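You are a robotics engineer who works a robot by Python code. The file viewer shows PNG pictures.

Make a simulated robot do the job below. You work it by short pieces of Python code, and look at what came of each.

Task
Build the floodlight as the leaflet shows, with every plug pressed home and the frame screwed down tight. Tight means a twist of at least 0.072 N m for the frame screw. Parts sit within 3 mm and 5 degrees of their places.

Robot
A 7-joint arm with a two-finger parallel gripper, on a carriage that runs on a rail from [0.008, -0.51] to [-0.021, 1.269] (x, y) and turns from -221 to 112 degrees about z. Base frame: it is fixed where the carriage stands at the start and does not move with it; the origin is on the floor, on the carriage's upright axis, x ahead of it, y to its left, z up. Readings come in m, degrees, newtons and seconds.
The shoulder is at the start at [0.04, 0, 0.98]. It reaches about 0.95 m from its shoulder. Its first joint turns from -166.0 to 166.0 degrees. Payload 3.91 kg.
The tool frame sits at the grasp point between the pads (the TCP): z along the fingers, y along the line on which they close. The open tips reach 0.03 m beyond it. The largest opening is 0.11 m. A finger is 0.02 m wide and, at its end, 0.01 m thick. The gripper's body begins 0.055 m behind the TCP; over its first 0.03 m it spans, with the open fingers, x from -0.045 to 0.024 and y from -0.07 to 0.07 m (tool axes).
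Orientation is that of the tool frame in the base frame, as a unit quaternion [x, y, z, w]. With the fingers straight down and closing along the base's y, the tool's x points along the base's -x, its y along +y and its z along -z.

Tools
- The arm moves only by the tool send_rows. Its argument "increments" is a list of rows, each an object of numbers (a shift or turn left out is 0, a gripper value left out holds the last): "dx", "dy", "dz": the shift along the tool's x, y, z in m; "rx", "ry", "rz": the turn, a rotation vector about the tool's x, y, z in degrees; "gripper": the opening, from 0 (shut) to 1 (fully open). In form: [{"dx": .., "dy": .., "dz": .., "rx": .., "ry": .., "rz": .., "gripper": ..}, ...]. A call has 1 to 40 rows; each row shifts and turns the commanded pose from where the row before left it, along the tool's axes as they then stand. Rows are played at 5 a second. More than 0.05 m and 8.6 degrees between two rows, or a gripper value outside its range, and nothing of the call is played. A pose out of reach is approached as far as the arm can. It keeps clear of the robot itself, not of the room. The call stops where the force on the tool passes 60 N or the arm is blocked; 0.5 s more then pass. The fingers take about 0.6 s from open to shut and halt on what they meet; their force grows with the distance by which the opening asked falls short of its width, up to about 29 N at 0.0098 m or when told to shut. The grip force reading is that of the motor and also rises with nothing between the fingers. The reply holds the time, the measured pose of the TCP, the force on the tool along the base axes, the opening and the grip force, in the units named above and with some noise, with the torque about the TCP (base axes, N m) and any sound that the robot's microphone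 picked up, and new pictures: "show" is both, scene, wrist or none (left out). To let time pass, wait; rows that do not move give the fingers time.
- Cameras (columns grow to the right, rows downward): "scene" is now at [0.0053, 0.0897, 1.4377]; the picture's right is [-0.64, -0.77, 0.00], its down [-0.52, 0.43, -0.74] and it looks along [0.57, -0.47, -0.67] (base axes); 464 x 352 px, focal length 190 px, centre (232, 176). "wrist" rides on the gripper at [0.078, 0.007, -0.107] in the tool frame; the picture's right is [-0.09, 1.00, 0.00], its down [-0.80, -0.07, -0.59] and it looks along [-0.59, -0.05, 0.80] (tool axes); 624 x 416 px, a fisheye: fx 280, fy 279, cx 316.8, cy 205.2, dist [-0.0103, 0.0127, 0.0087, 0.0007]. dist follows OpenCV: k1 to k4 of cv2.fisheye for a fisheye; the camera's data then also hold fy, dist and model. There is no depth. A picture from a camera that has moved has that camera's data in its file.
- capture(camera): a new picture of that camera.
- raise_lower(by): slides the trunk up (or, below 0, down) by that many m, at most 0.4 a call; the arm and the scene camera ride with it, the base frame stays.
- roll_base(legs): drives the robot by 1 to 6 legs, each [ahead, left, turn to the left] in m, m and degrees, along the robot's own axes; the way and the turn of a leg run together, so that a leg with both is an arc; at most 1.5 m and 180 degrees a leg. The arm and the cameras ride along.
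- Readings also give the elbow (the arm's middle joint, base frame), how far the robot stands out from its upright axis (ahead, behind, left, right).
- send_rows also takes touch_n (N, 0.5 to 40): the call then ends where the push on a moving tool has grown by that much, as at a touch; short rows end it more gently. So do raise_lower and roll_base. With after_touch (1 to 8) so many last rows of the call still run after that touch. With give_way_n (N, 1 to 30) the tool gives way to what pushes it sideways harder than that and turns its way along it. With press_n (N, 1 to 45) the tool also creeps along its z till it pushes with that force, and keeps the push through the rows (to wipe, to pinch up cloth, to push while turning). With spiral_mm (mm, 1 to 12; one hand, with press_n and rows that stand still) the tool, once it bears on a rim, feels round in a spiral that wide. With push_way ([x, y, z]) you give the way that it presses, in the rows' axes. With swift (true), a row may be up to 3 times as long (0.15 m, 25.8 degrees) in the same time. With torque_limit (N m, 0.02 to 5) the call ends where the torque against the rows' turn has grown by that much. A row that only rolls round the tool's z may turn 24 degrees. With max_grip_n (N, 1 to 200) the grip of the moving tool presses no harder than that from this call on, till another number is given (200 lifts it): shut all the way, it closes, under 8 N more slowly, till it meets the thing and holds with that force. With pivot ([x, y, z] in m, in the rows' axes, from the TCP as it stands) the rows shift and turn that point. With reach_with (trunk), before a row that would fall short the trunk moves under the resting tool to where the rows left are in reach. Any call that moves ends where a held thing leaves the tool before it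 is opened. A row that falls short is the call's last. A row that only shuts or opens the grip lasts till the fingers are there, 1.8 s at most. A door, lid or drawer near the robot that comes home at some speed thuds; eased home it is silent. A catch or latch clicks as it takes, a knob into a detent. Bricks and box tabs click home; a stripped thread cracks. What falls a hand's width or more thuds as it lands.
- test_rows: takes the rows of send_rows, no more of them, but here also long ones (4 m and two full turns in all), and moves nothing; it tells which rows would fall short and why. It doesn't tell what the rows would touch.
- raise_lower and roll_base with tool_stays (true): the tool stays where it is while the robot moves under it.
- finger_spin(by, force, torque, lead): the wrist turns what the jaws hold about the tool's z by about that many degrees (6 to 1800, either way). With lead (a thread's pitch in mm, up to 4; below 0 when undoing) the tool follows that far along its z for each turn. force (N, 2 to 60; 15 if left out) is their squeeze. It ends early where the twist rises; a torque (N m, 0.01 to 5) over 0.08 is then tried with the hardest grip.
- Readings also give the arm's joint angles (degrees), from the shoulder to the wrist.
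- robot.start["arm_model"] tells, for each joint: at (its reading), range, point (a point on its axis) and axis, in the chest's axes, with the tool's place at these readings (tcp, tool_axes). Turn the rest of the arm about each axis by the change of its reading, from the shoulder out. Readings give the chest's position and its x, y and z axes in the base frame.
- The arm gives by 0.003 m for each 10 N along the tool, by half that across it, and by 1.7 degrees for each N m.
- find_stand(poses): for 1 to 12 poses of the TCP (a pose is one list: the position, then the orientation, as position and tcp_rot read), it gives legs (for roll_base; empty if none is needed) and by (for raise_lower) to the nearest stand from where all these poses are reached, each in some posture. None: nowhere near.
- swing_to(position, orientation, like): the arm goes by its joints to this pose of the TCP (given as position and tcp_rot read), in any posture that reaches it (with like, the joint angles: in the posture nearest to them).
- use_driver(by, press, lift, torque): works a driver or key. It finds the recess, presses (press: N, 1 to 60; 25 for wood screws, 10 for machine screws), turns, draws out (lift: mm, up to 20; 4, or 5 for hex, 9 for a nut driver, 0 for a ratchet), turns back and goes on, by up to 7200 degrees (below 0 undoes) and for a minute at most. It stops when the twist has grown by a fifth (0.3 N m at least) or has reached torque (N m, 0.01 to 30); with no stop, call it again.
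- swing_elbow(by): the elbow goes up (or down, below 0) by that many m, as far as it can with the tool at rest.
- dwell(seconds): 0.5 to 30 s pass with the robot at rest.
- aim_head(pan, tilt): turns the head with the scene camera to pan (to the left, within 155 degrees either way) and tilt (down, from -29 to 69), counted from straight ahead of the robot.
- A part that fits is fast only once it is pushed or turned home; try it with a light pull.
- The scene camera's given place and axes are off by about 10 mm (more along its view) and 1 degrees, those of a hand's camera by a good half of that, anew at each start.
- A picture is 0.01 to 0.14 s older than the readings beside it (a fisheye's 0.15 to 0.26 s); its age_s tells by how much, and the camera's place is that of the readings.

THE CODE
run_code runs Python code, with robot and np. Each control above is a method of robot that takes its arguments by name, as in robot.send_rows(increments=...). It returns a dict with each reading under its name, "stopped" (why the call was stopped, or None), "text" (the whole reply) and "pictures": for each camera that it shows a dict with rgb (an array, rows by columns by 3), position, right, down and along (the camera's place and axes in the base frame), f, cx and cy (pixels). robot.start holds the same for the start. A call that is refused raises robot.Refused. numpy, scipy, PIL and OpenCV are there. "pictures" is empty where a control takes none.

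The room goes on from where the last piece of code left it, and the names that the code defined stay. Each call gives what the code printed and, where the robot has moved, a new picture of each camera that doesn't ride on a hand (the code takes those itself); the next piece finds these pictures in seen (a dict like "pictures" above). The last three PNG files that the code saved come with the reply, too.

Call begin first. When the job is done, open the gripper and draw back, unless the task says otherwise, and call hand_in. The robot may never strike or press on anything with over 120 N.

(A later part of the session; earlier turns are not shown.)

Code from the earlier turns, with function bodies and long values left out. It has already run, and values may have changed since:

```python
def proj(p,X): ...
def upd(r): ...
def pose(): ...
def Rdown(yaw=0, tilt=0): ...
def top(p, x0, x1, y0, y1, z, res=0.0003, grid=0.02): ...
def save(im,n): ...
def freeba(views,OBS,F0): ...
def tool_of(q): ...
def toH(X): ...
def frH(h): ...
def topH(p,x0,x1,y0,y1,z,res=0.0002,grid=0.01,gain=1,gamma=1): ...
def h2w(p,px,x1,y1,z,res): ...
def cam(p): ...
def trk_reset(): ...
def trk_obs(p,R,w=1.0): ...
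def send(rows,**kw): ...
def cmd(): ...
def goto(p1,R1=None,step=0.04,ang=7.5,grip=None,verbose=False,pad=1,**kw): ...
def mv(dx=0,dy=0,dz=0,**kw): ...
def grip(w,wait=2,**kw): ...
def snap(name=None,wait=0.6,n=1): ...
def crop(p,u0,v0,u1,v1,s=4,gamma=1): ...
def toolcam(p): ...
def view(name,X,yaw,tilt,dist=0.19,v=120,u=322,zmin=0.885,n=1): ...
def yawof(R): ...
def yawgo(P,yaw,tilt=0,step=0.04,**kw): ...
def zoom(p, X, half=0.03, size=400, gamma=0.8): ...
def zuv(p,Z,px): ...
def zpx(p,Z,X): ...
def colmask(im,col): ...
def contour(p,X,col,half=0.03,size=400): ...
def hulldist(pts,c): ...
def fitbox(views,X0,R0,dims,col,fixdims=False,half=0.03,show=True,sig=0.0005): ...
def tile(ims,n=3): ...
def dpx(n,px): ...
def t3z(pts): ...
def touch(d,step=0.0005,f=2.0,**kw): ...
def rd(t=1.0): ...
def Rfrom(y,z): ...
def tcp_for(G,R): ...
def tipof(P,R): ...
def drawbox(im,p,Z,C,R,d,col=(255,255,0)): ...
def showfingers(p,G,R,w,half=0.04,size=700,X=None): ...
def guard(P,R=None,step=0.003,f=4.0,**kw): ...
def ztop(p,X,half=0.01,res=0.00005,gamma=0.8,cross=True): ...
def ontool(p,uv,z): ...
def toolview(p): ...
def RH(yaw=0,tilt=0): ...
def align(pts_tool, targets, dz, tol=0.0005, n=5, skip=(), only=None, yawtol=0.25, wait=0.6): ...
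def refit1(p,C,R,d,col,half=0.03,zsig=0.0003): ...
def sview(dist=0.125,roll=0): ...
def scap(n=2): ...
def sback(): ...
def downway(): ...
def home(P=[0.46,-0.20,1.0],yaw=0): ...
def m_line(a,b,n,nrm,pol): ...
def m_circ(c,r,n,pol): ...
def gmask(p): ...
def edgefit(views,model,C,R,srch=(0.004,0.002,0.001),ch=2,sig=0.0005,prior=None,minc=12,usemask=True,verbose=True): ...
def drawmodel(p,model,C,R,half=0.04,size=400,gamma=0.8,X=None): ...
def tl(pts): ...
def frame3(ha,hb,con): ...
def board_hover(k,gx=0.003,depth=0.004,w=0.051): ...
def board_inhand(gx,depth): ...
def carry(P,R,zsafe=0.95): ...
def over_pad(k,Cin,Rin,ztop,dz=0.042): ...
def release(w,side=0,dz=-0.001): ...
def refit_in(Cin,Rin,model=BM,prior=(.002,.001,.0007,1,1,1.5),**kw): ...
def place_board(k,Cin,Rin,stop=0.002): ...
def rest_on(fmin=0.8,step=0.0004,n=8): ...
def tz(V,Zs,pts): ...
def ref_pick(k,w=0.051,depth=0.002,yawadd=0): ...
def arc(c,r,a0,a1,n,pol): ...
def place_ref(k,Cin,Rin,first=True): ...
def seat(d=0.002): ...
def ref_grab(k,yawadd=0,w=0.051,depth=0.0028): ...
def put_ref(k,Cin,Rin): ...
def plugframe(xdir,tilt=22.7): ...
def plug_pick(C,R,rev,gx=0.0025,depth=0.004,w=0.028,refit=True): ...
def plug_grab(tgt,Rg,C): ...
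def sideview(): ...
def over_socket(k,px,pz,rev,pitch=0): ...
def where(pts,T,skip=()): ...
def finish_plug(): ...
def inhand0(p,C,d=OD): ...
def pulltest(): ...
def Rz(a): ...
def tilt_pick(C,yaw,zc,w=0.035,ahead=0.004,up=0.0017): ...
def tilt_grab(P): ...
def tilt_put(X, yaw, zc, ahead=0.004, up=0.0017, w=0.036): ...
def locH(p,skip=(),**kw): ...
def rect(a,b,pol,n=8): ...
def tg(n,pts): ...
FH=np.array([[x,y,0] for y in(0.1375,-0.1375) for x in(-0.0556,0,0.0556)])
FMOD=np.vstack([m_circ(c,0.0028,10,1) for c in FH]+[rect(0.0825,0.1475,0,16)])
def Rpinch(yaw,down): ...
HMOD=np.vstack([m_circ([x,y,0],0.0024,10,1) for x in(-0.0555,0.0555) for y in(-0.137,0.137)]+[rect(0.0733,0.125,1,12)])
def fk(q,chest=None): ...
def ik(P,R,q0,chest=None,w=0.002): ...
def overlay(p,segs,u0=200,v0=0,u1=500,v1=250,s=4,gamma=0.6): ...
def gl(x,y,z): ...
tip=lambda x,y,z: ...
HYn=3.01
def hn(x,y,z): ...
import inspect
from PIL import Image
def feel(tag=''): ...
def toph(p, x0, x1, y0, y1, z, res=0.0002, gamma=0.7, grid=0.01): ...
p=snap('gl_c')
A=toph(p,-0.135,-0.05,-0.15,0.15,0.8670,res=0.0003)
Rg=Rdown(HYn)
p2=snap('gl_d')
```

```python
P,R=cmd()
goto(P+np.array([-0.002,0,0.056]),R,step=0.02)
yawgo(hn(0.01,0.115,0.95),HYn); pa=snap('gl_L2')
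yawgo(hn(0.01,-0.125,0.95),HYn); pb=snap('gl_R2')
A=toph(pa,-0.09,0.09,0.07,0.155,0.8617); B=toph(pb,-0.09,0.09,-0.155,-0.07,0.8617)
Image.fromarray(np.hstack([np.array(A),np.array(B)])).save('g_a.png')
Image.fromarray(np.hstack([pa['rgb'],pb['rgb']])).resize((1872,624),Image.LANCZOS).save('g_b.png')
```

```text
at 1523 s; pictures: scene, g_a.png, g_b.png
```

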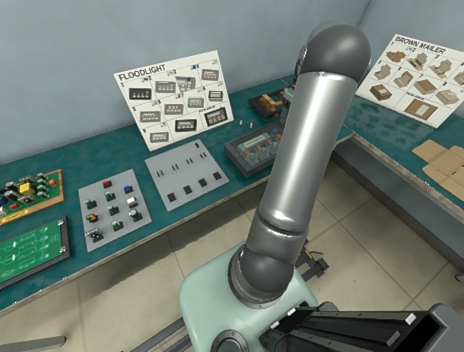

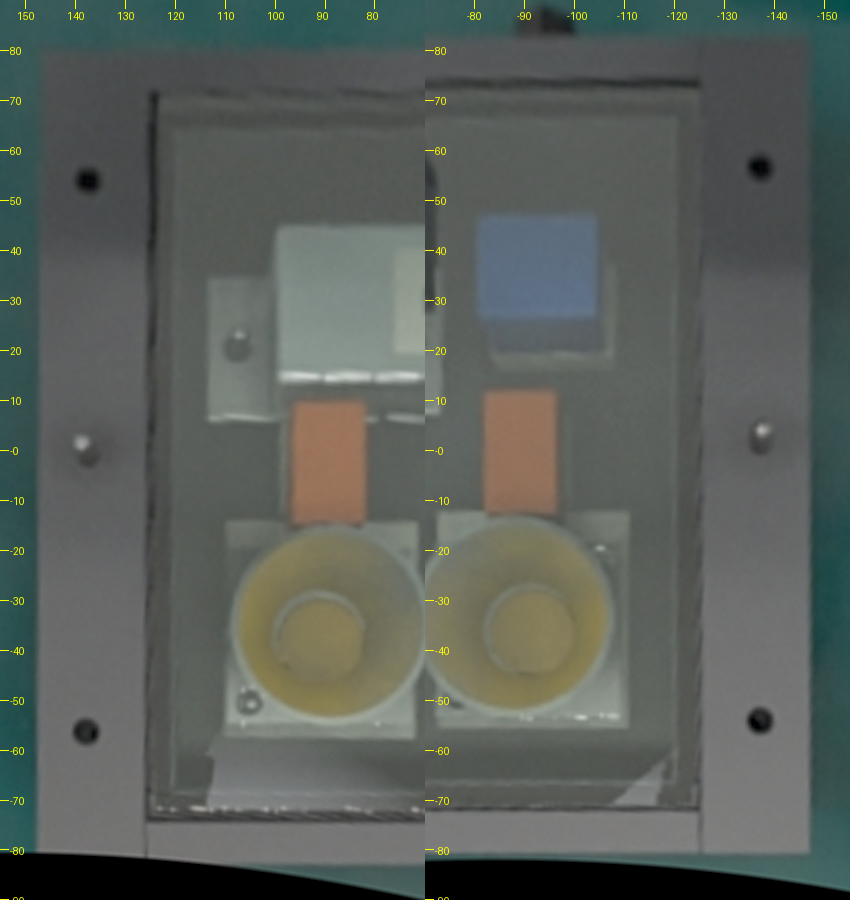

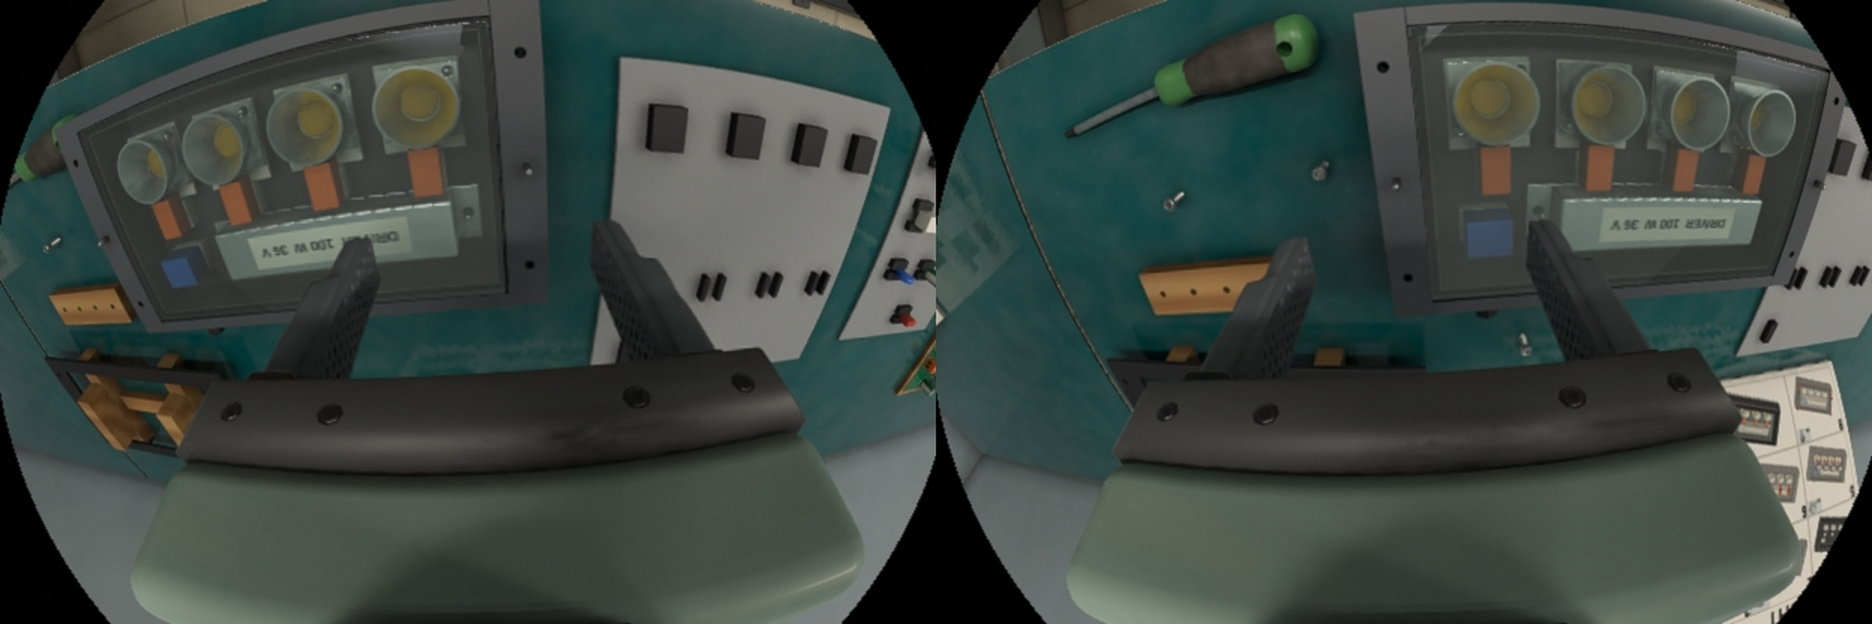

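```python
grip(0.0)
def hz(x,y,z0=0.8985,f=2.5,yaw=None):
    R=Rdown(HYn if yaw is None else yaw)
    goto(hn(x,y,z0+0.012),R,step=0.04)
    guard(hn(x,y,z0),R,step=0.003,f=3.0)
    r=touch([0,0,-0.012],step=0.0005,f=f)
    a=rd(0.5)
    print('(%.0f,%.0f)'%(x*1e3,y*1e3),'tip z %.4f'%(a[0][2]-0.030),'Fz %.1f'%a[1][2], None if r is None else (r['stopped'] if isinstance(r,dict) else r))
    P,_=cmd(); goto([P[0],P[1],z0+0.012],R,step=0.02)
    return a
for x,y in ((-0.055,-0.105),(0.055,-0.105),(0.028,-0.140),(0.055,0.105),(-0.055,0.105),(-0.028,0.140)):
    hz(x,y)
```

```text
(-55,-105) tip z 0.8624 Fz -0.1 stopped in row 16: the force on the tool changed by as much as was asked; the commanded pose now lies on the row's line, as far along as the tool got
(55,-105) tip z 0.8625 Fz 0.4 stopped in row 15: the force on the tool changed by as much as was asked; the commanded pose now lies on the row's line, as far along as the tool got
(28,-140) tip z 0.8628 Fz -0.1 stopped in row 17: the force on the tool changed by as much as was asked; the commanded pose now lies on the row's line, as far along as the tool got
(55,105) tip z 0.8619 Fz -0.1 stopped in row 13: the force on the tool changed by as much as was asked; the commanded pose now lies on the row's line, as far along as the tool got
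(-55,105) tip z 0.8617 Fz 0.0 stopped in row 18: the force on the tool changed by as much as was asked; the commanded pose now lies on the row's line, as far along as the tool got
(-28,140) tip z 0.8615 Fz -0.1 stopped in row 12: the force on the tool changed by as much as was asked; the commanded pose now lies on the row's line, as far along as the tool got
at 1567 s; pictures: scene
```

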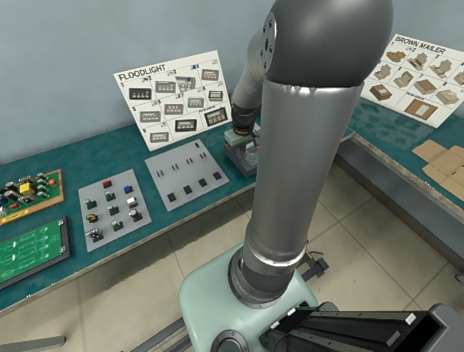

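```python
yawgo([0.45,-0.30,1.02],0,grip=0.05/0.11)
r=robot.roll_base(legs=[[0,-0.355,0]]); print(r['robot x, y, heading'], r['stopped'], r['position'])
trk_reset()
print(cmd(), pose())
yawgo([0.66,-0.70,1.0],-1.9,verbose=True)
p=snap('fr_a')
Image.fromarray(p['rgb']).resize((1248,832),Image.LANCZOS).save('g_b.png')
print(FH); print(type(FMOD),len(FMOD))
```

```text
[0.0086, -0.4847, 0.7] None [0.4533, -0.6478, 1.016]
(array([ 0.4486, -0.2974,  1.0179]), Rotation.from_matrix(array([[-1.   , -0.002,  0.002],
                            [-0.002,  1.   , -0.004],
                            [-0.002, -0.004, -1.   ]]))) (array([ 0.4486, -0.2974,  1.0179]), Rotation.from_matrix(array([[-1.   , -0.002,  0.002],
                            [-0.002,  1.   , -0.004],
                            [-0.002, -0.004, -1.   ]])))
t 1573.7 pos [0.5998, -0.93, 1.0022] q [0.014, 1.0, 0.001, 0.001] F [0.9, 0.0, 0.0] M [0.01, 0.02, -0.02] w 0.0503 gf 0.0 stop: None
  >> out of reach, approached as far as the arm can: row 9 (row 9: the arm is stretched; short by 0.025 m and 0.0 degrees)
  >> joints allow a turn about the tool's z of: [210.0, -130.0]
[[-0.0556  0.1375  0.    ]
 [ 0.      0.1375  0.    ]
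 [ 0.0556  0.1375  0.    ]
 [-0.0556 -0.1375  0.    ]
 [ 0.     -0.1375  0.    ]
 [ 0.0556 -0.1375  0.    ]]
<class 'numpy.ndarray'> 124
at 1574 s; pictures: scene, g_b.png
```

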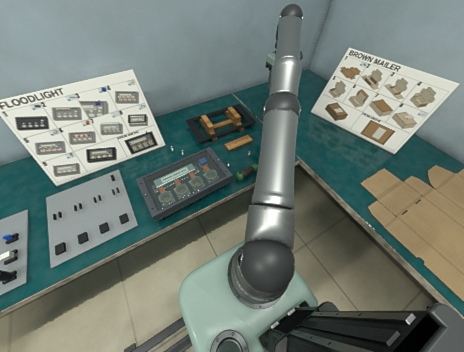

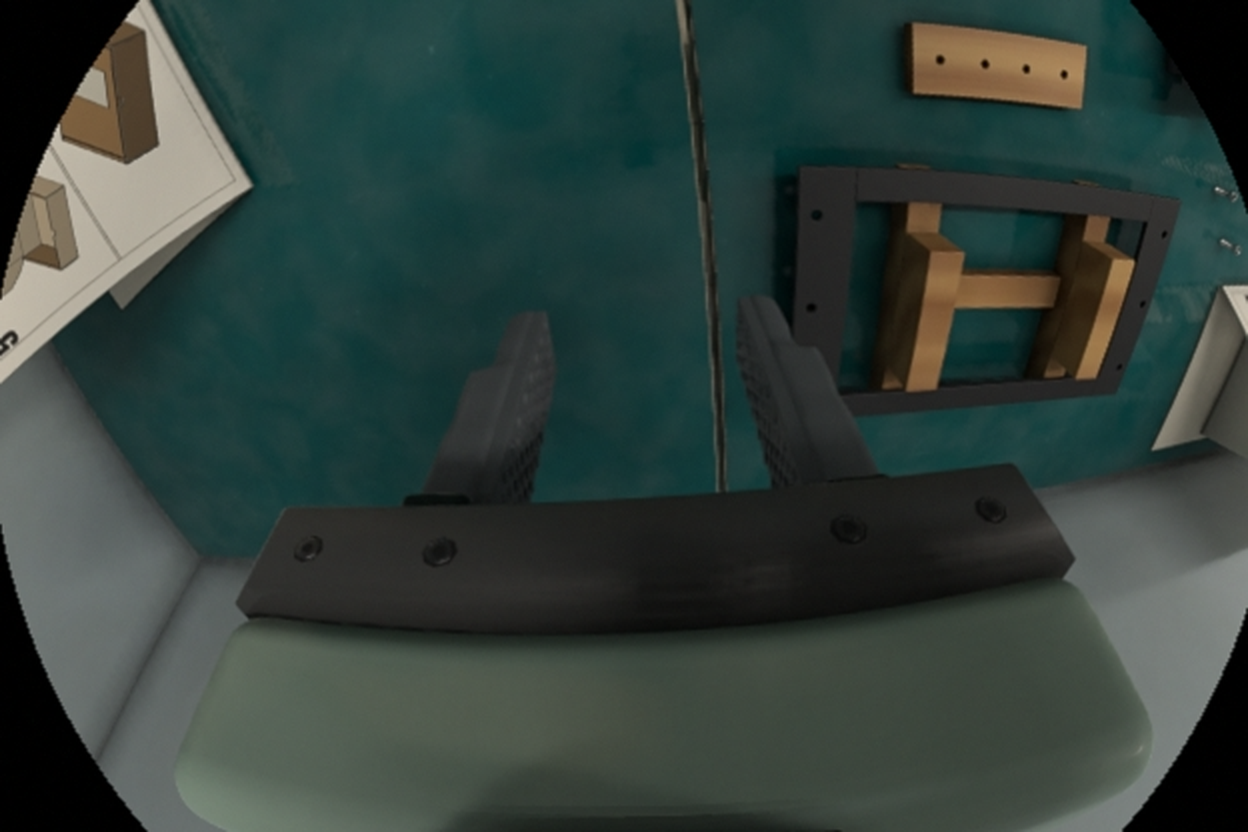

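```python
r=robot.dwell(seconds=0.5); upd(r); trk_reset(); print(cmd(),pose())
def roll(dy):
    r=robot.roll_base(legs=[[0,dy,0]]); upd(r)
    r=robot.dwell(seconds=0.5); upd(r); trk_reset()
    print('base',r['robot x, y, heading'],r['stopped'],r['position'],cmd()[0]); return r
r=robot.test_rows(increments=[{'dz':0.0}]); print(r['text'][:400])
```

```text
(array([ 0.5998, -0.93  ,  1.0023]), Rotation.from_matrix(array([[-0.9996,  0.028 ,  0.002 ],
                            [ 0.028 ,  0.9996,  0.002 ],
                            [-0.002 ,  0.002 , -1.    ]]))) (array([ 0.5998, -0.93  ,  1.0023]), Rotation.from_matrix(array([[-0.9996,  0.028 ,  0.002 ],
                            [ 0.028 ,  0.9996,  0.002 ],
                            [-0.002 ,  0.002 , -1.    ]])))
every row is in reach
at 1575 s; pictures: scene
```

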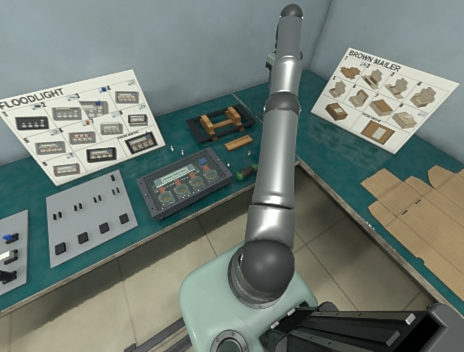

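```python
home([0.60,-0.70,1.02],-1.9)
yawgo([0.68,-0.70,0.98],-1.9,verbose=True)
pf1=snap('fr_b')
yawgo([0.62,-0.70,0.93],-1.9,verbose=True)
pf2=snap('fr_c')
from scipy.spatial.transform import Rotation as Rot
res=edgefit([pf1,pf2],FMOD,np.array([0.6732,-0.6996,0.8283]),Rot.from_euler('z',-1.9,degrees=True))
print(res)
Image.fromarray(np.hstack([pf1['rgb'],pf2['rgb']])).resize((1872,624),Image.LANCZOS).save('g_b.png')
save(top(pf1,0.56,0.78,-0.87,-0.53,0.8283,res=0.0003),'g_a.png')
```

```text
[22.9, 32.3, 1.7, 72.7, -0.8, 74.9, -19.2] [0.6002, -0.7004, 1.0205] None
t 1578.4 pos [0.6797, -0.7015, 0.9793] q [0.014, 1.0, 0.001, 0.001] F [-0.1, -0.1, -0.3] M [0.0, 0.0, -0.02] w 0.0503 gf 0.1 stop: None
  >> joints allow a turn about the tool's z of: [200.0, -170.0]
t 1580.0 pos [0.6187, -0.6985, 0.9304] q [0.014, 1.0, 0.001, 0.002] F [-0.4, 0.4, 0.2] M [-0.02, 0.01, 0.0] w 0.0503 gf 0.1 stop: None
  >> joints allow a turn about the tool's z of: [220.0, -180.0]
edgefit C [ 0.6742 -0.6996  0.8282] ypr [-2.11  0.11 -0.38] n 46 med px 0.10
(array([ 0.6742, -0.6996,  0.8282]), Rotation.from_matrix(array([[ 0.9993,  0.0369,  0.0022],
                            [-0.0369,  0.9993,  0.0066],
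                            [-0.0019, -0.0067,  1.    ]])), array([[-0.0001,  0.0003,  0.0001],
       [ 0.0001, -0.0003, -0.0001]]))
at 1581 s; pictures: scene, g_b.png, g_a.png.png
```

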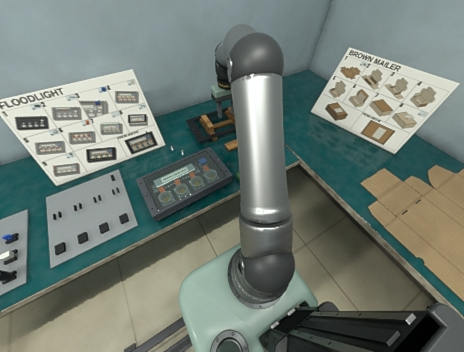

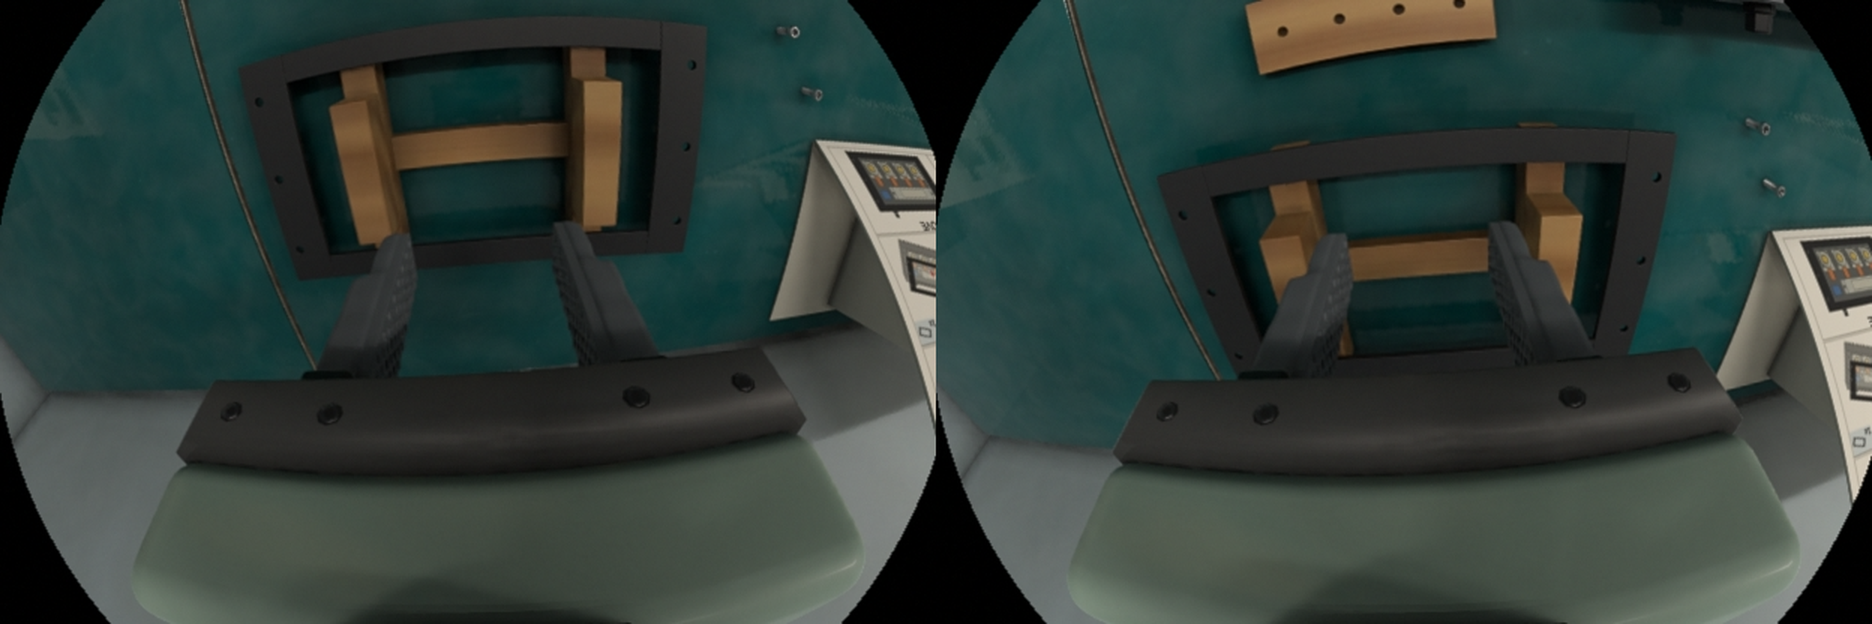

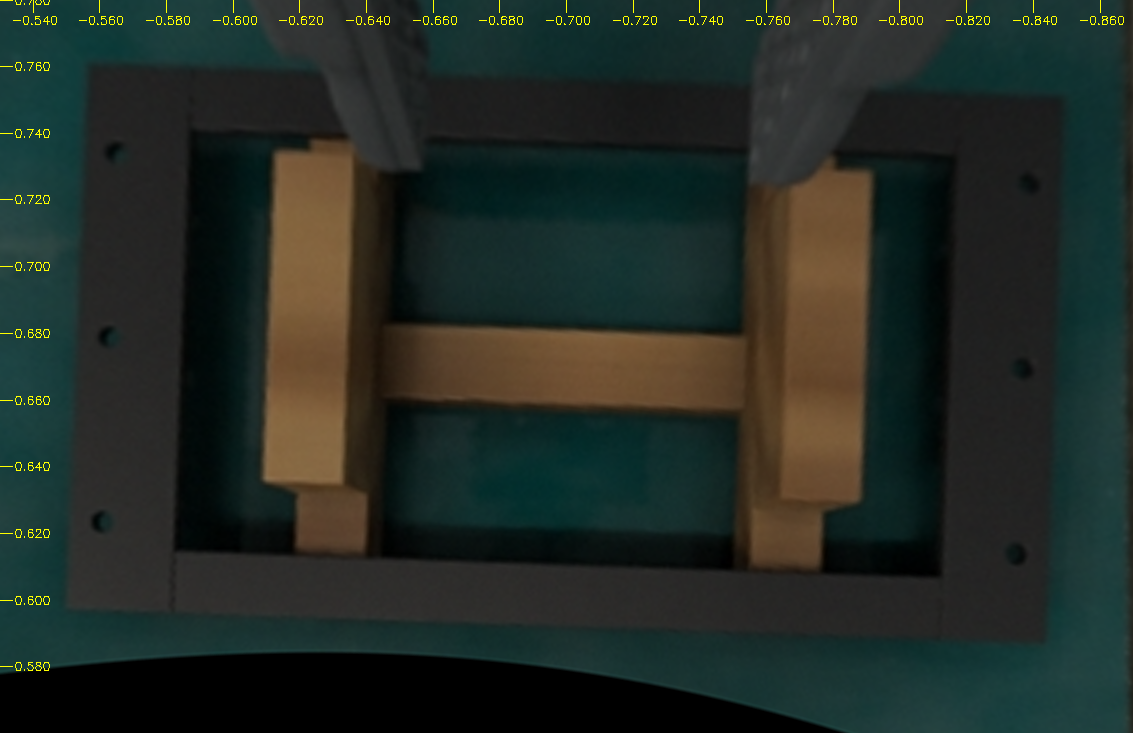

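```python
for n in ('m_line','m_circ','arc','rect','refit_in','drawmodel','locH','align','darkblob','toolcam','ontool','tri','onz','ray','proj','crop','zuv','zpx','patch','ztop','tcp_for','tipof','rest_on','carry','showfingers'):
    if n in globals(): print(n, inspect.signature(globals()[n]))
print(FMOD.shape, FMOD[:3]); print(HMOD.shape)
FC=np.array([0.6742,-0.6996,0.8283]); FYW=-2.05
def fw(x,y,z): 
    return FC*np.array([1,1,0])+Rot.from_euler('z',FYW,degrees=True).apply([x,y,0])+np.array([0,0,z])
yawgo(fw(-0.0735,-0.06,0.97),FYW+90,grip=0.036/0.11,verbose=True); pg1=snap('fg1')
yawgo(fw(-0.0735,0.06,0.93),FYW+90); pg2=snap('fg2')
yawgo(fw(-0.0735,0.0,0.90),FYW+90); pg3=snap('fg3')
Image.fromarray(np.vstack([np.hstack([pg1['rgb'],pg2['rgb']]),np.hstack([pg3['rgb'],pg3['rgb']*0])])).resize((1872,1248),Image.LANCZOS).save('g_b.png')
```

```text
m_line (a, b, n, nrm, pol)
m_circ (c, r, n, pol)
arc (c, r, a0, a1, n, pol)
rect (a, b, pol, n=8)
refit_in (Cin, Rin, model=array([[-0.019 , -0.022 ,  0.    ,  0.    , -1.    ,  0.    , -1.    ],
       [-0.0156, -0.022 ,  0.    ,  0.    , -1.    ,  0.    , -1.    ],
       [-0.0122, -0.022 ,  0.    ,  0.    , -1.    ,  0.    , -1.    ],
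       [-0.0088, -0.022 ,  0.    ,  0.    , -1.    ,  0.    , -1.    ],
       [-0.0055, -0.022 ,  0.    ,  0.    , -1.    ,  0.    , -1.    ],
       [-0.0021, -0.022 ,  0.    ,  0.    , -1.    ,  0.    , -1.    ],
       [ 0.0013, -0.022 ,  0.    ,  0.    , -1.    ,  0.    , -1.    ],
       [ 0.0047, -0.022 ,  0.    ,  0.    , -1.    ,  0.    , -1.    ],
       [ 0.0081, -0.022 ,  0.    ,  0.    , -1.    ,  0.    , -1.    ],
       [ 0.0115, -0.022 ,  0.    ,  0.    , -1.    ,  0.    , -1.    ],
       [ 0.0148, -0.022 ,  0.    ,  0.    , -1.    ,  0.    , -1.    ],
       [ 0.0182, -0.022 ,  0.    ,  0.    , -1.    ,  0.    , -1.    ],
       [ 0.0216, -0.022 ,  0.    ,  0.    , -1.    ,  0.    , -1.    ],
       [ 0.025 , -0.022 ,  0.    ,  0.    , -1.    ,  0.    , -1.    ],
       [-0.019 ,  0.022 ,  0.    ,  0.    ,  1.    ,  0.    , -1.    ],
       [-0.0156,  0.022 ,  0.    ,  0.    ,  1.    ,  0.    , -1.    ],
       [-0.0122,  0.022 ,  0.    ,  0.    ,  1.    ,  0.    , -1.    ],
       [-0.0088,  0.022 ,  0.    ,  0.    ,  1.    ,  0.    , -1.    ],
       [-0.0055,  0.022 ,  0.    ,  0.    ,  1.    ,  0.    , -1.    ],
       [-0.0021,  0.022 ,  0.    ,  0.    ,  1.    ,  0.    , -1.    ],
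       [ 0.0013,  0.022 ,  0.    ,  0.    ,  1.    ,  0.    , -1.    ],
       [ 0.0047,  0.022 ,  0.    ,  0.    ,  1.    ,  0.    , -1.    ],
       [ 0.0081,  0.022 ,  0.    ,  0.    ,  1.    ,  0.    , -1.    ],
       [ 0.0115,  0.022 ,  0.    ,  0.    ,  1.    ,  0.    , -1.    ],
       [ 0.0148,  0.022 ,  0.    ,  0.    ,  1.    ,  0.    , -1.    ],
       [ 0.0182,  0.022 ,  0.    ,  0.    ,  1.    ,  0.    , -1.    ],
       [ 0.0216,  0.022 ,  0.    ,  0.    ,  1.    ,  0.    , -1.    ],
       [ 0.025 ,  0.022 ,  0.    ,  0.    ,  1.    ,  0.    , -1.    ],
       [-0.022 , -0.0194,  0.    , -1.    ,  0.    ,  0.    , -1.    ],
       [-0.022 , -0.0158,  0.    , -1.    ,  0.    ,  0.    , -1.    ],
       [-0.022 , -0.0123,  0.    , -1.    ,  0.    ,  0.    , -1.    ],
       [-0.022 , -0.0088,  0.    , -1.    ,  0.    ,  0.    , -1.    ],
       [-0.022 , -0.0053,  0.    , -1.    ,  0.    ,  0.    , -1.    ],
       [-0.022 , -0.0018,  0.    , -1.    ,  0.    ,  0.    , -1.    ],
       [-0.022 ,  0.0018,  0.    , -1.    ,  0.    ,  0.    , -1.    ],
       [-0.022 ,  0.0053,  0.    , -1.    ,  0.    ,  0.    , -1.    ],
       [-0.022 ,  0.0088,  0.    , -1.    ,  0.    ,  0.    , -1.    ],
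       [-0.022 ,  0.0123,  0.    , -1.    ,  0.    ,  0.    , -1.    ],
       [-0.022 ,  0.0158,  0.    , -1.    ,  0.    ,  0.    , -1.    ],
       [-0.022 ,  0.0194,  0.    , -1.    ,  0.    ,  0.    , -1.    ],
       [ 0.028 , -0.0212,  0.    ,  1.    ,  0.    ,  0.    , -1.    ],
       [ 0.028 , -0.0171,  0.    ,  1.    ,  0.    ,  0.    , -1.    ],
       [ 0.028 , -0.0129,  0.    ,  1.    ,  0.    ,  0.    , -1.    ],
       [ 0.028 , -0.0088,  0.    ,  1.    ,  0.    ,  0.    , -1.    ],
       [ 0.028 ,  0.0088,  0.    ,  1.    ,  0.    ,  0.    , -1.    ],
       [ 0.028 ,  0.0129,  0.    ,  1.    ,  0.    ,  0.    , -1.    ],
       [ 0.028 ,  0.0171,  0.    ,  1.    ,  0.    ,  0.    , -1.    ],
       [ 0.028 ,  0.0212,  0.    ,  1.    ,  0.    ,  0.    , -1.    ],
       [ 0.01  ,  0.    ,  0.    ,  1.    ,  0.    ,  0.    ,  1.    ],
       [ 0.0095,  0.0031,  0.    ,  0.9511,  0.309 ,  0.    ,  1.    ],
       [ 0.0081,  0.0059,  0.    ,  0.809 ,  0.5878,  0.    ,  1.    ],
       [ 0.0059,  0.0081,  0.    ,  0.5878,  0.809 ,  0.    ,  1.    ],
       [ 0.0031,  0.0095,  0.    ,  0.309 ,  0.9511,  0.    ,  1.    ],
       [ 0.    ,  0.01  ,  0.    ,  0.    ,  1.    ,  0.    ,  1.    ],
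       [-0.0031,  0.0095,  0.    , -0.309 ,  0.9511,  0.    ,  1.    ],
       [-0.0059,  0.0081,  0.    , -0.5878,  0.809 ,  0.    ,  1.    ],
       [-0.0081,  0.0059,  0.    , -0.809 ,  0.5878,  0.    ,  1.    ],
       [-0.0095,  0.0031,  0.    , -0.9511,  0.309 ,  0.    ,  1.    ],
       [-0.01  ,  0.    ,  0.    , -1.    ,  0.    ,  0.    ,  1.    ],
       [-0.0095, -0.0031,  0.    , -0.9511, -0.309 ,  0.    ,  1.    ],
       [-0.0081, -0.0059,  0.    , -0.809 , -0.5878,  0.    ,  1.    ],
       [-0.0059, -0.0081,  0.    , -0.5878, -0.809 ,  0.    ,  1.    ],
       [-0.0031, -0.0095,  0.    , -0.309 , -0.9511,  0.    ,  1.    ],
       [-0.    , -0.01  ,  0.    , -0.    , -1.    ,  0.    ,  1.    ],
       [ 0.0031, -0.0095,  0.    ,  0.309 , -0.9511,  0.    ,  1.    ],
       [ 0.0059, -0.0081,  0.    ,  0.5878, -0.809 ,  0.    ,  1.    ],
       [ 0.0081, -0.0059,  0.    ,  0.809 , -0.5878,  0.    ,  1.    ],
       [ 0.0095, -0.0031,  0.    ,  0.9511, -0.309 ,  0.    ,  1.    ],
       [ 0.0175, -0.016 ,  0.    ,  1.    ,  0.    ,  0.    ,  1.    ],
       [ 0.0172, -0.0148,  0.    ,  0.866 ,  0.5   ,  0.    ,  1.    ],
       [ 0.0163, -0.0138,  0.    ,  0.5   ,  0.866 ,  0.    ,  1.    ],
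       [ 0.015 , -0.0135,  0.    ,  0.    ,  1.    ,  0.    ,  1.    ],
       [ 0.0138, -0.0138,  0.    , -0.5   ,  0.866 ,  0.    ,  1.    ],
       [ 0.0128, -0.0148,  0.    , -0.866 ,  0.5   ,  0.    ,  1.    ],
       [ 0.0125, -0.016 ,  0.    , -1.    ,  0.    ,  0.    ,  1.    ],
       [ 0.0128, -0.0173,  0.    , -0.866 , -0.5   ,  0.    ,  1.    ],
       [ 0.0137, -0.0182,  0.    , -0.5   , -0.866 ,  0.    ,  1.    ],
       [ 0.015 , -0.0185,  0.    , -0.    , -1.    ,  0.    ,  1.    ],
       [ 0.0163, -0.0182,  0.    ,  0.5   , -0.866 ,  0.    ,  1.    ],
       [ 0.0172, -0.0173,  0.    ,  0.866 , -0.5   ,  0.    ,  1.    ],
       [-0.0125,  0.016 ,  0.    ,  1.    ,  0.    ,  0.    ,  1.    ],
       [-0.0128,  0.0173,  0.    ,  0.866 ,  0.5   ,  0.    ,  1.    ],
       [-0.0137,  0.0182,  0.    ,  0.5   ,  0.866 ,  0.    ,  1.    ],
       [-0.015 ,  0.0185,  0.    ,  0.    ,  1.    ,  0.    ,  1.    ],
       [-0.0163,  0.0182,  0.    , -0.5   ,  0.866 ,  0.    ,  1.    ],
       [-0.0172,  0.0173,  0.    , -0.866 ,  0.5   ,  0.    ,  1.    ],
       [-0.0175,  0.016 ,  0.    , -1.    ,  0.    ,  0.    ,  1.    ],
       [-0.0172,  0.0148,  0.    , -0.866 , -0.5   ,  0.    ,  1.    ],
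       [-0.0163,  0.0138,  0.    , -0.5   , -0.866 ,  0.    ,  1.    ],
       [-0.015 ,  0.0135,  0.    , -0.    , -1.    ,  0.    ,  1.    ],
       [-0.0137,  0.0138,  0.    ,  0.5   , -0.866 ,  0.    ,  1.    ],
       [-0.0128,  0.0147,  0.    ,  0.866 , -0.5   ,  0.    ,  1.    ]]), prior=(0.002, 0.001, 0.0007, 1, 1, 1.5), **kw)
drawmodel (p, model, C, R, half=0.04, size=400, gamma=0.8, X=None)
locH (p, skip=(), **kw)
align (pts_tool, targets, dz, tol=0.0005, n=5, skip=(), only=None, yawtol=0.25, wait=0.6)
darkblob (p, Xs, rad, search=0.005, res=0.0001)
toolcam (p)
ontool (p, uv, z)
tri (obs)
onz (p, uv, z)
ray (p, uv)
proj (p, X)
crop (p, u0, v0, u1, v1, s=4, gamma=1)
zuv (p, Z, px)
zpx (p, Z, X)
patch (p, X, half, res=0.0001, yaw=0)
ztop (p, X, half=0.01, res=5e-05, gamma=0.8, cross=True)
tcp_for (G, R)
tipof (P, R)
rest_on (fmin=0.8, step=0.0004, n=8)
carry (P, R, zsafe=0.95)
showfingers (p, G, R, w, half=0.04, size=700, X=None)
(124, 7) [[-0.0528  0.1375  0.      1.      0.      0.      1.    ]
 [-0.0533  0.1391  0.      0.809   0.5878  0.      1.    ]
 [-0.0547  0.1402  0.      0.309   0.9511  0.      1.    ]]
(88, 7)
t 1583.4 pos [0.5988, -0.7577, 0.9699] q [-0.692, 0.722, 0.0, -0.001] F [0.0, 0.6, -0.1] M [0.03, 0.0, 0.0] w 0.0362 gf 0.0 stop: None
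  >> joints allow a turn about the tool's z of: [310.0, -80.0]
at 1587 s; pictures: scene, g_b.png
```

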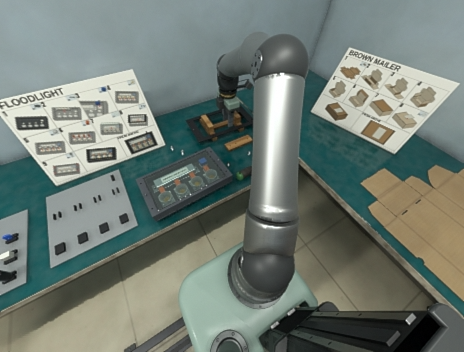

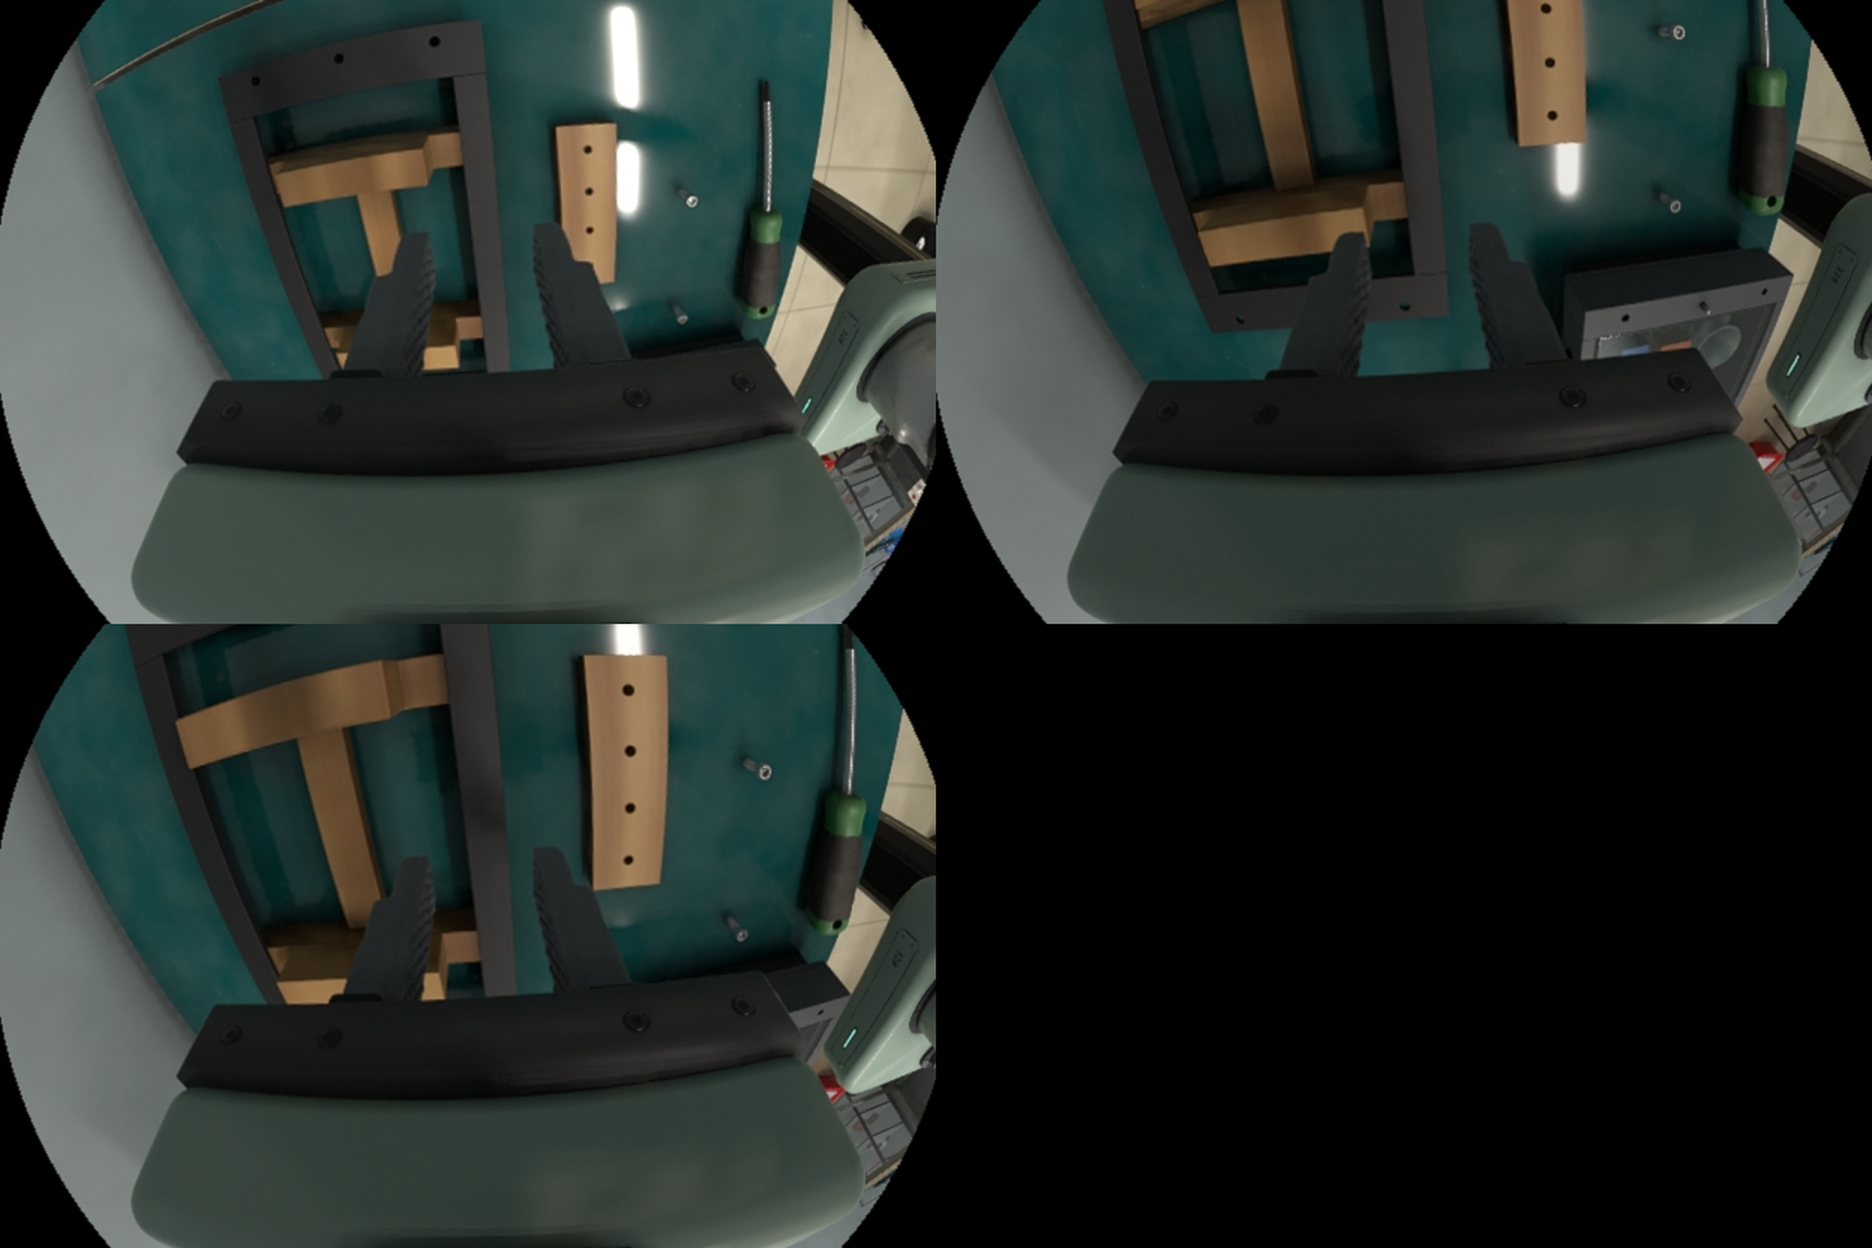

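```python
res=edgefit([pg1,pg2,pg3],FMOD,FC,Rot.from_euler('z',FYW,degrees=True),prior=(0.003,0.003,0.001,0.3,0.3,1))
print(res)
for p in (pg1,pg2,pg3):
    edgefit([p],FMOD,FC,Rot.from_euler('z',FYW,degrees=True),prior=(0.003,0.003,0.001,0.3,0.3,1))
Rf=Rdown(FYW+90)
G=fw(-0.0735,0,0.8523)+Rf.apply([0,-0.0005,0])
goto(G+np.array([0,0,0.018]),Rf,step=0.01)
guard(G,Rf,step=0.003,f=3.0)
pg4=snap('fg4'); print(pg4['tool'][0],G)
edgefit([pg4],FMOD,FC,Rot.from_euler('z',FYW,degrees=True),prior=(0.003,0.003,0.001,0.3,0.3,1))
im=pg4['rgb']; Image.fromarray((255*(im/255.)**0.7).astype(np.uint8)).resize((1248,832),Image.LANCZOS).save('g_b.png')
```

```text
edgefit C [ 0.6725 -0.6999  0.8289] ypr [-1.66 -0.14 -0.07] n 37 med px 0.07
(array([ 0.6725, -0.6999,  0.8289]), Rotation.from_matrix(array([[ 0.9996,  0.0289, -0.0023],
                            [-0.0289,  0.9996,  0.0014],
                            [ 0.0024, -0.0013,  1.    ]])), array([[ 0.0003, -0.    ,  0.0002],
       [-0.0002,  0.    ,  0.0001],
       [-0.0001,  0.    , -0.0001]]))
edgefit C [ 0.6733 -0.7     0.8288] ypr [-1.86 -0.04 -0.11] n 27 med px 0.11
edgefit C [ 0.6736 -0.6992  0.8284] ypr [-1.06 -0.06  0.03] n 8 med px 0.08
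edgefit C [ 0.6735 -0.6996  0.8282] ypr [-2.02  0.01 -0.  ] n 2 med px 0.04
[ 0.6005 -0.6963  0.8508] [ 0.6012 -0.697   0.8523]
edgefit C [ 0.6724 -0.6995  0.8282] ypr [-1.84  0.01  0.07] n 8 med px 0.08
at 1590 s; pictures: scene, g_b.png
```

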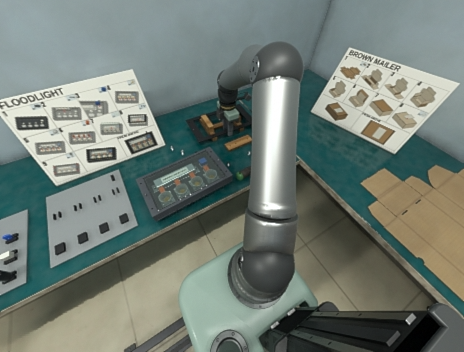

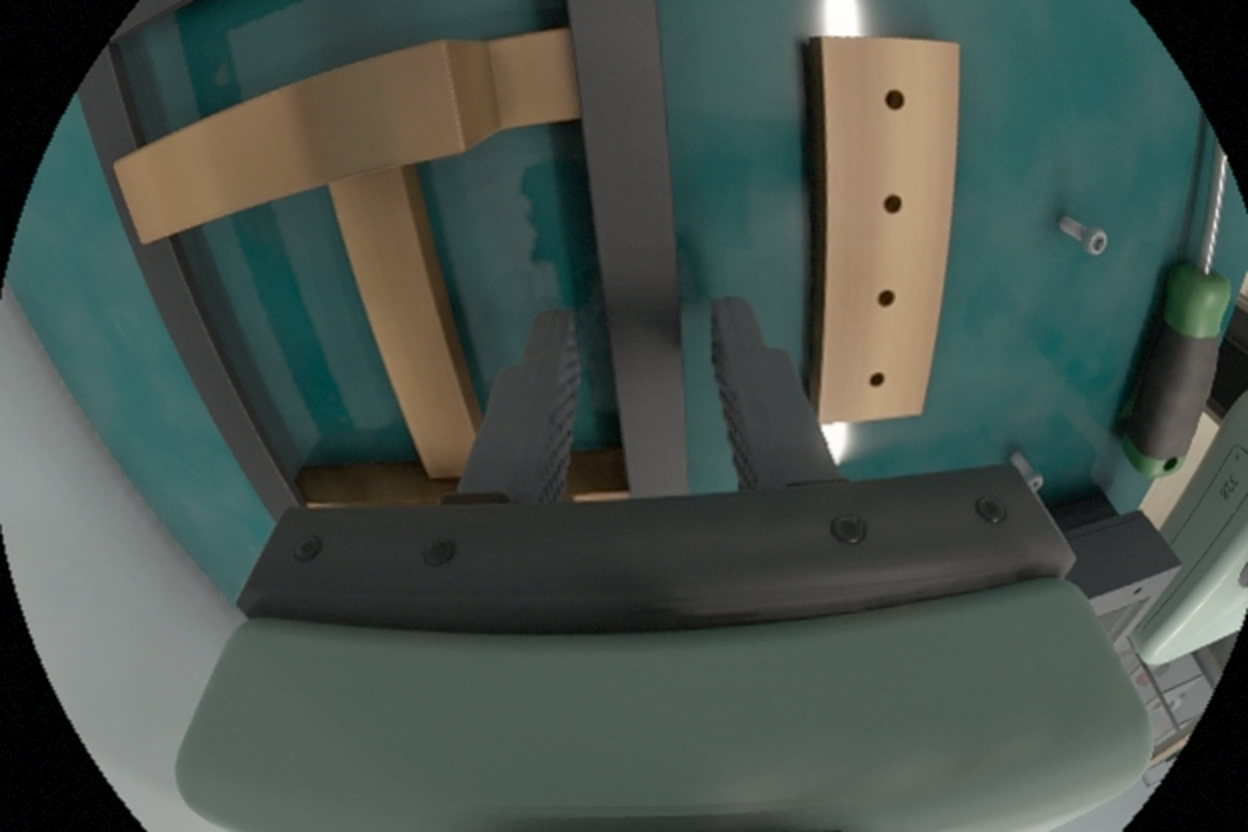

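```python
print(pg4.keys()); print(FMOD[60:124:4])
import cv2
from scipy.optimize import least_squares
from scipy.ndimage import map_coordinates, gaussian_filter
def feat_teal(p):
    a=p['rgb'].astype(float)+4
    return 200*((a[...,1]+a[...,2])/2-a[...,0])/(a.sum(-1)/3+20)
def feat_gray(p): return p['rgb'].astype(float).mean(-1)
def findedges(p,F,W,N,pol,srch,minc):
    # W,N world points and normals; returns uv of edges, image normals, ok
    uv=np.asarray(proj(p,W)); uv2=np.asarray(proj(p,W+N*0.001)); d=uv2-uv
    ts=np.linspace(-1,1,41)*srch/0.001
    S=uv[:,None,:]+d[:,None,:]*ts[None,:,None]
    V=map_coordinates(F,[S[...,1],S[...,0]],order=3,mode='nearest')
    g=np.gradient(V,axis=1)/(np.linalg.norm(d,axis=1)[:,None]*(ts[1]-ts[0]))*pol[:,None]
    k=g[:,1:-1].argmax(1)+1; i=np.arange(len(k))
    a,b,c=g[i,k-1],g[i,k],g[i,k+1]
    den=a-2*b+c; off=np.where(np.abs(den)>1e-9,0.5*(a-c)/np.where(np.abs(den)>1e-9,den,1),0)
    t=ts[k]+np.clip(off,-1,1)*(ts[1]-ts[0])
    ok=(b>minc)&(k>1)&(k<39)&(uv[:,0]>3)&(uv[:,0]<620)&(uv[:,1]>2)&(uv[:,1]<250)&(np.hypot(uv[:,0]-316.8,uv[:,1]-205.2)<312)
    return t*0.001,b,ok,uv+d*t[:,None]
def line(a,b,n,nrm,pol):
    P=np.linspace(a,b,n); return np.hstack([P,np.tile(nrm,(n,1)),np.full((n,1),pol)])
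TH=0.004
FL={'fo':line([-0.0825,-0.1,0],[-0.0825,0.05,0],31,[-1,0,0],1),
    'fi':line([-0.0645,-0.055,0],[-0.0645,0.04,0],20,[1,0,0],1),
    'bo':line([0.0825,-0.11,0],[0.0825,0.09,0],41,[1,0,0],1),
    'bi':line([0.0645,-0.04,-TH],[0.0645,0.05,-TH],19,[-1,0,0],1),
    'ni':line([0.0,-0.1155,-TH],[0.06,-0.1155,-TH],25,[0,1,0],1)}
def report(p,L,C,R,F,srch=0.003,minc=3):
    for k,m in L.items():
        t,b,ok,uv=findedges(p,F,C+R.apply(m[:,:3]),R.apply(m[:,3:6]),m[:,6],srch,minc)
        print(k,'n',ok.sum(),'off mm',(t[ok]*1e3).round(1))
RF0=Rot.from_euler('z',-1.9,degrees=True); CF0=np.array([0.6733,-0.6998,0.8283])
for p in (pg4,pg3): report(p,FL,CF0,RF0,gaussian_filter(feat_teal(p),0.7)); print()
```

```text
dict_keys(['position', 'right', 'down', 'along', 'f', 'cx', 'cy', 'fy', 'dist', 'model', 'age_s', 'rgb', 'tcp', 'raw', 'tool', 'w'])
[[-0.0726 -0.1475  0.      0.     -1.      0.      0.    ]
 [-0.0339 -0.1475  0.      0.     -1.      0.      0.    ]
 [ 0.0048 -0.1475  0.      0.     -1.      0.      0.    ]
 [ 0.0436 -0.1475  0.      0.     -1.      0.      0.    ]
 [-0.0726  0.1475  0.      0.      1.      0.      0.    ]
 [-0.0339  0.1475  0.      0.      1.      0.      0.    ]
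 [ 0.0048  0.1475  0.      0.      1.      0.      0.    ]
 [ 0.0436  0.1475  0.      0.      1.      0.      0.    ]
 [-0.0825 -0.1298  0.     -1.      0.      0.      0.    ]
 [-0.0825 -0.0606  0.     -1.      0.      0.      0.    ]
 [-0.0825  0.0087  0.     -1.      0.      0.      0.    ]
 [-0.0825  0.0779  0.     -1.      0.      0.      0.    ]
 [ 0.0825 -0.1298  0.      1.      0.      0.      0.    ]
 [ 0.0825 -0.0606  0.      1.      0.      0.      0.    ]
 [ 0.0825  0.0087  0.      1.      0.      0.      0.    ]
 [ 0.0825  0.0779  0.      1.      0.      0.      0.    ]]
fo n 27 off mm [0.9 0.9 0.9 0.9 0.8 0.8 0.8 0.8 0.8 0.7 0.8 0.7 0.7 0.6 0.2 0.3 0.2 0.4 0.5 0.5 0.5 0.4 0.4 0.3 0.4 0.3 0.6]
fi n 18 off mm [ 0.   0.   0.4  0.1  0.5  0.2  0.4  2.1  0.  -0.1  0.3  0.4  0.4  0.4  0.7  0.3  0.6  0.6]
bo n 31 off mm [-1.6 -1.5 -1.4 -1.4 -1.3 -1.2 -1.4 -1.4 -1.6 -1.4 -1.3 -1.3 -1.3 -1.3 -1.2 -1.2 -1.2 -1.1 -1.2 -1.  -1.1 -1.6 -1.4 -1.2 -1.  -0.6 -0.9 -1.3 -1.1 -0.8 -1.1]
bi n 17 off mm [1.4 1.5 1.8 2.5 1.3 1.6 2.3 0.9 1.1 1.8 1.3 1.9 1.6 1.8 1.7 0.7 1.7]
ni n 9 off mm [-0.6 -0.8 -0.8 -1.  -0.6 -1.  -1.  -1.1 -0.9]

fo n 28 off mm [ 0.5  0.4  0.4  0.5  0.5  0.4  0.4  0.5  0.5  0.6  0.6  0.5  0.5  0.2  0.2  0.1  0.  -0.1  0.1  0.4  0.2  0.4  0.3  0.2  0.4  0.3  0.3  0.5]
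fi n 19 off mm [0.6 1.5 0.9 1.1 1.  0.9 0.8 0.8 0.5 0.9 0.8 0.8 1.  0.8 0.9 1.1 0.9 1.3 1.2]
bo n 41 off mm [-0.1 -0.   0.1  0.1 -0.   0.  -0.2 -0.   0.   0.   0.1 -0.  -0.2 -0.4 -0.2 -0.2  0.2  0.2  0.2  0.1  0.3  0.2  0.2  0.3 -0.2 -0.4 -0.3 -0.4 -0.  -0.   0.
 -0.  -0.  -0.  -0.1 -0.6 -0.3 -0.3 -0.5 -0.5 -0.6]
bi n 17 off mm [ 0.   1.1  1.1  1.7  0.3  0.5  1.   1.1  1.2  0.8 -0.6  0.8  0.3  0.3  1.1  0.7  1.1]
ni n 13 off mm [0.4 0.2 0.2 0.3 0.2 0.4 0.2 0.1 0.1 0.1 0.2 0.1 0.2]
at 1590 s; pictures: none, as the robot has not moved
```

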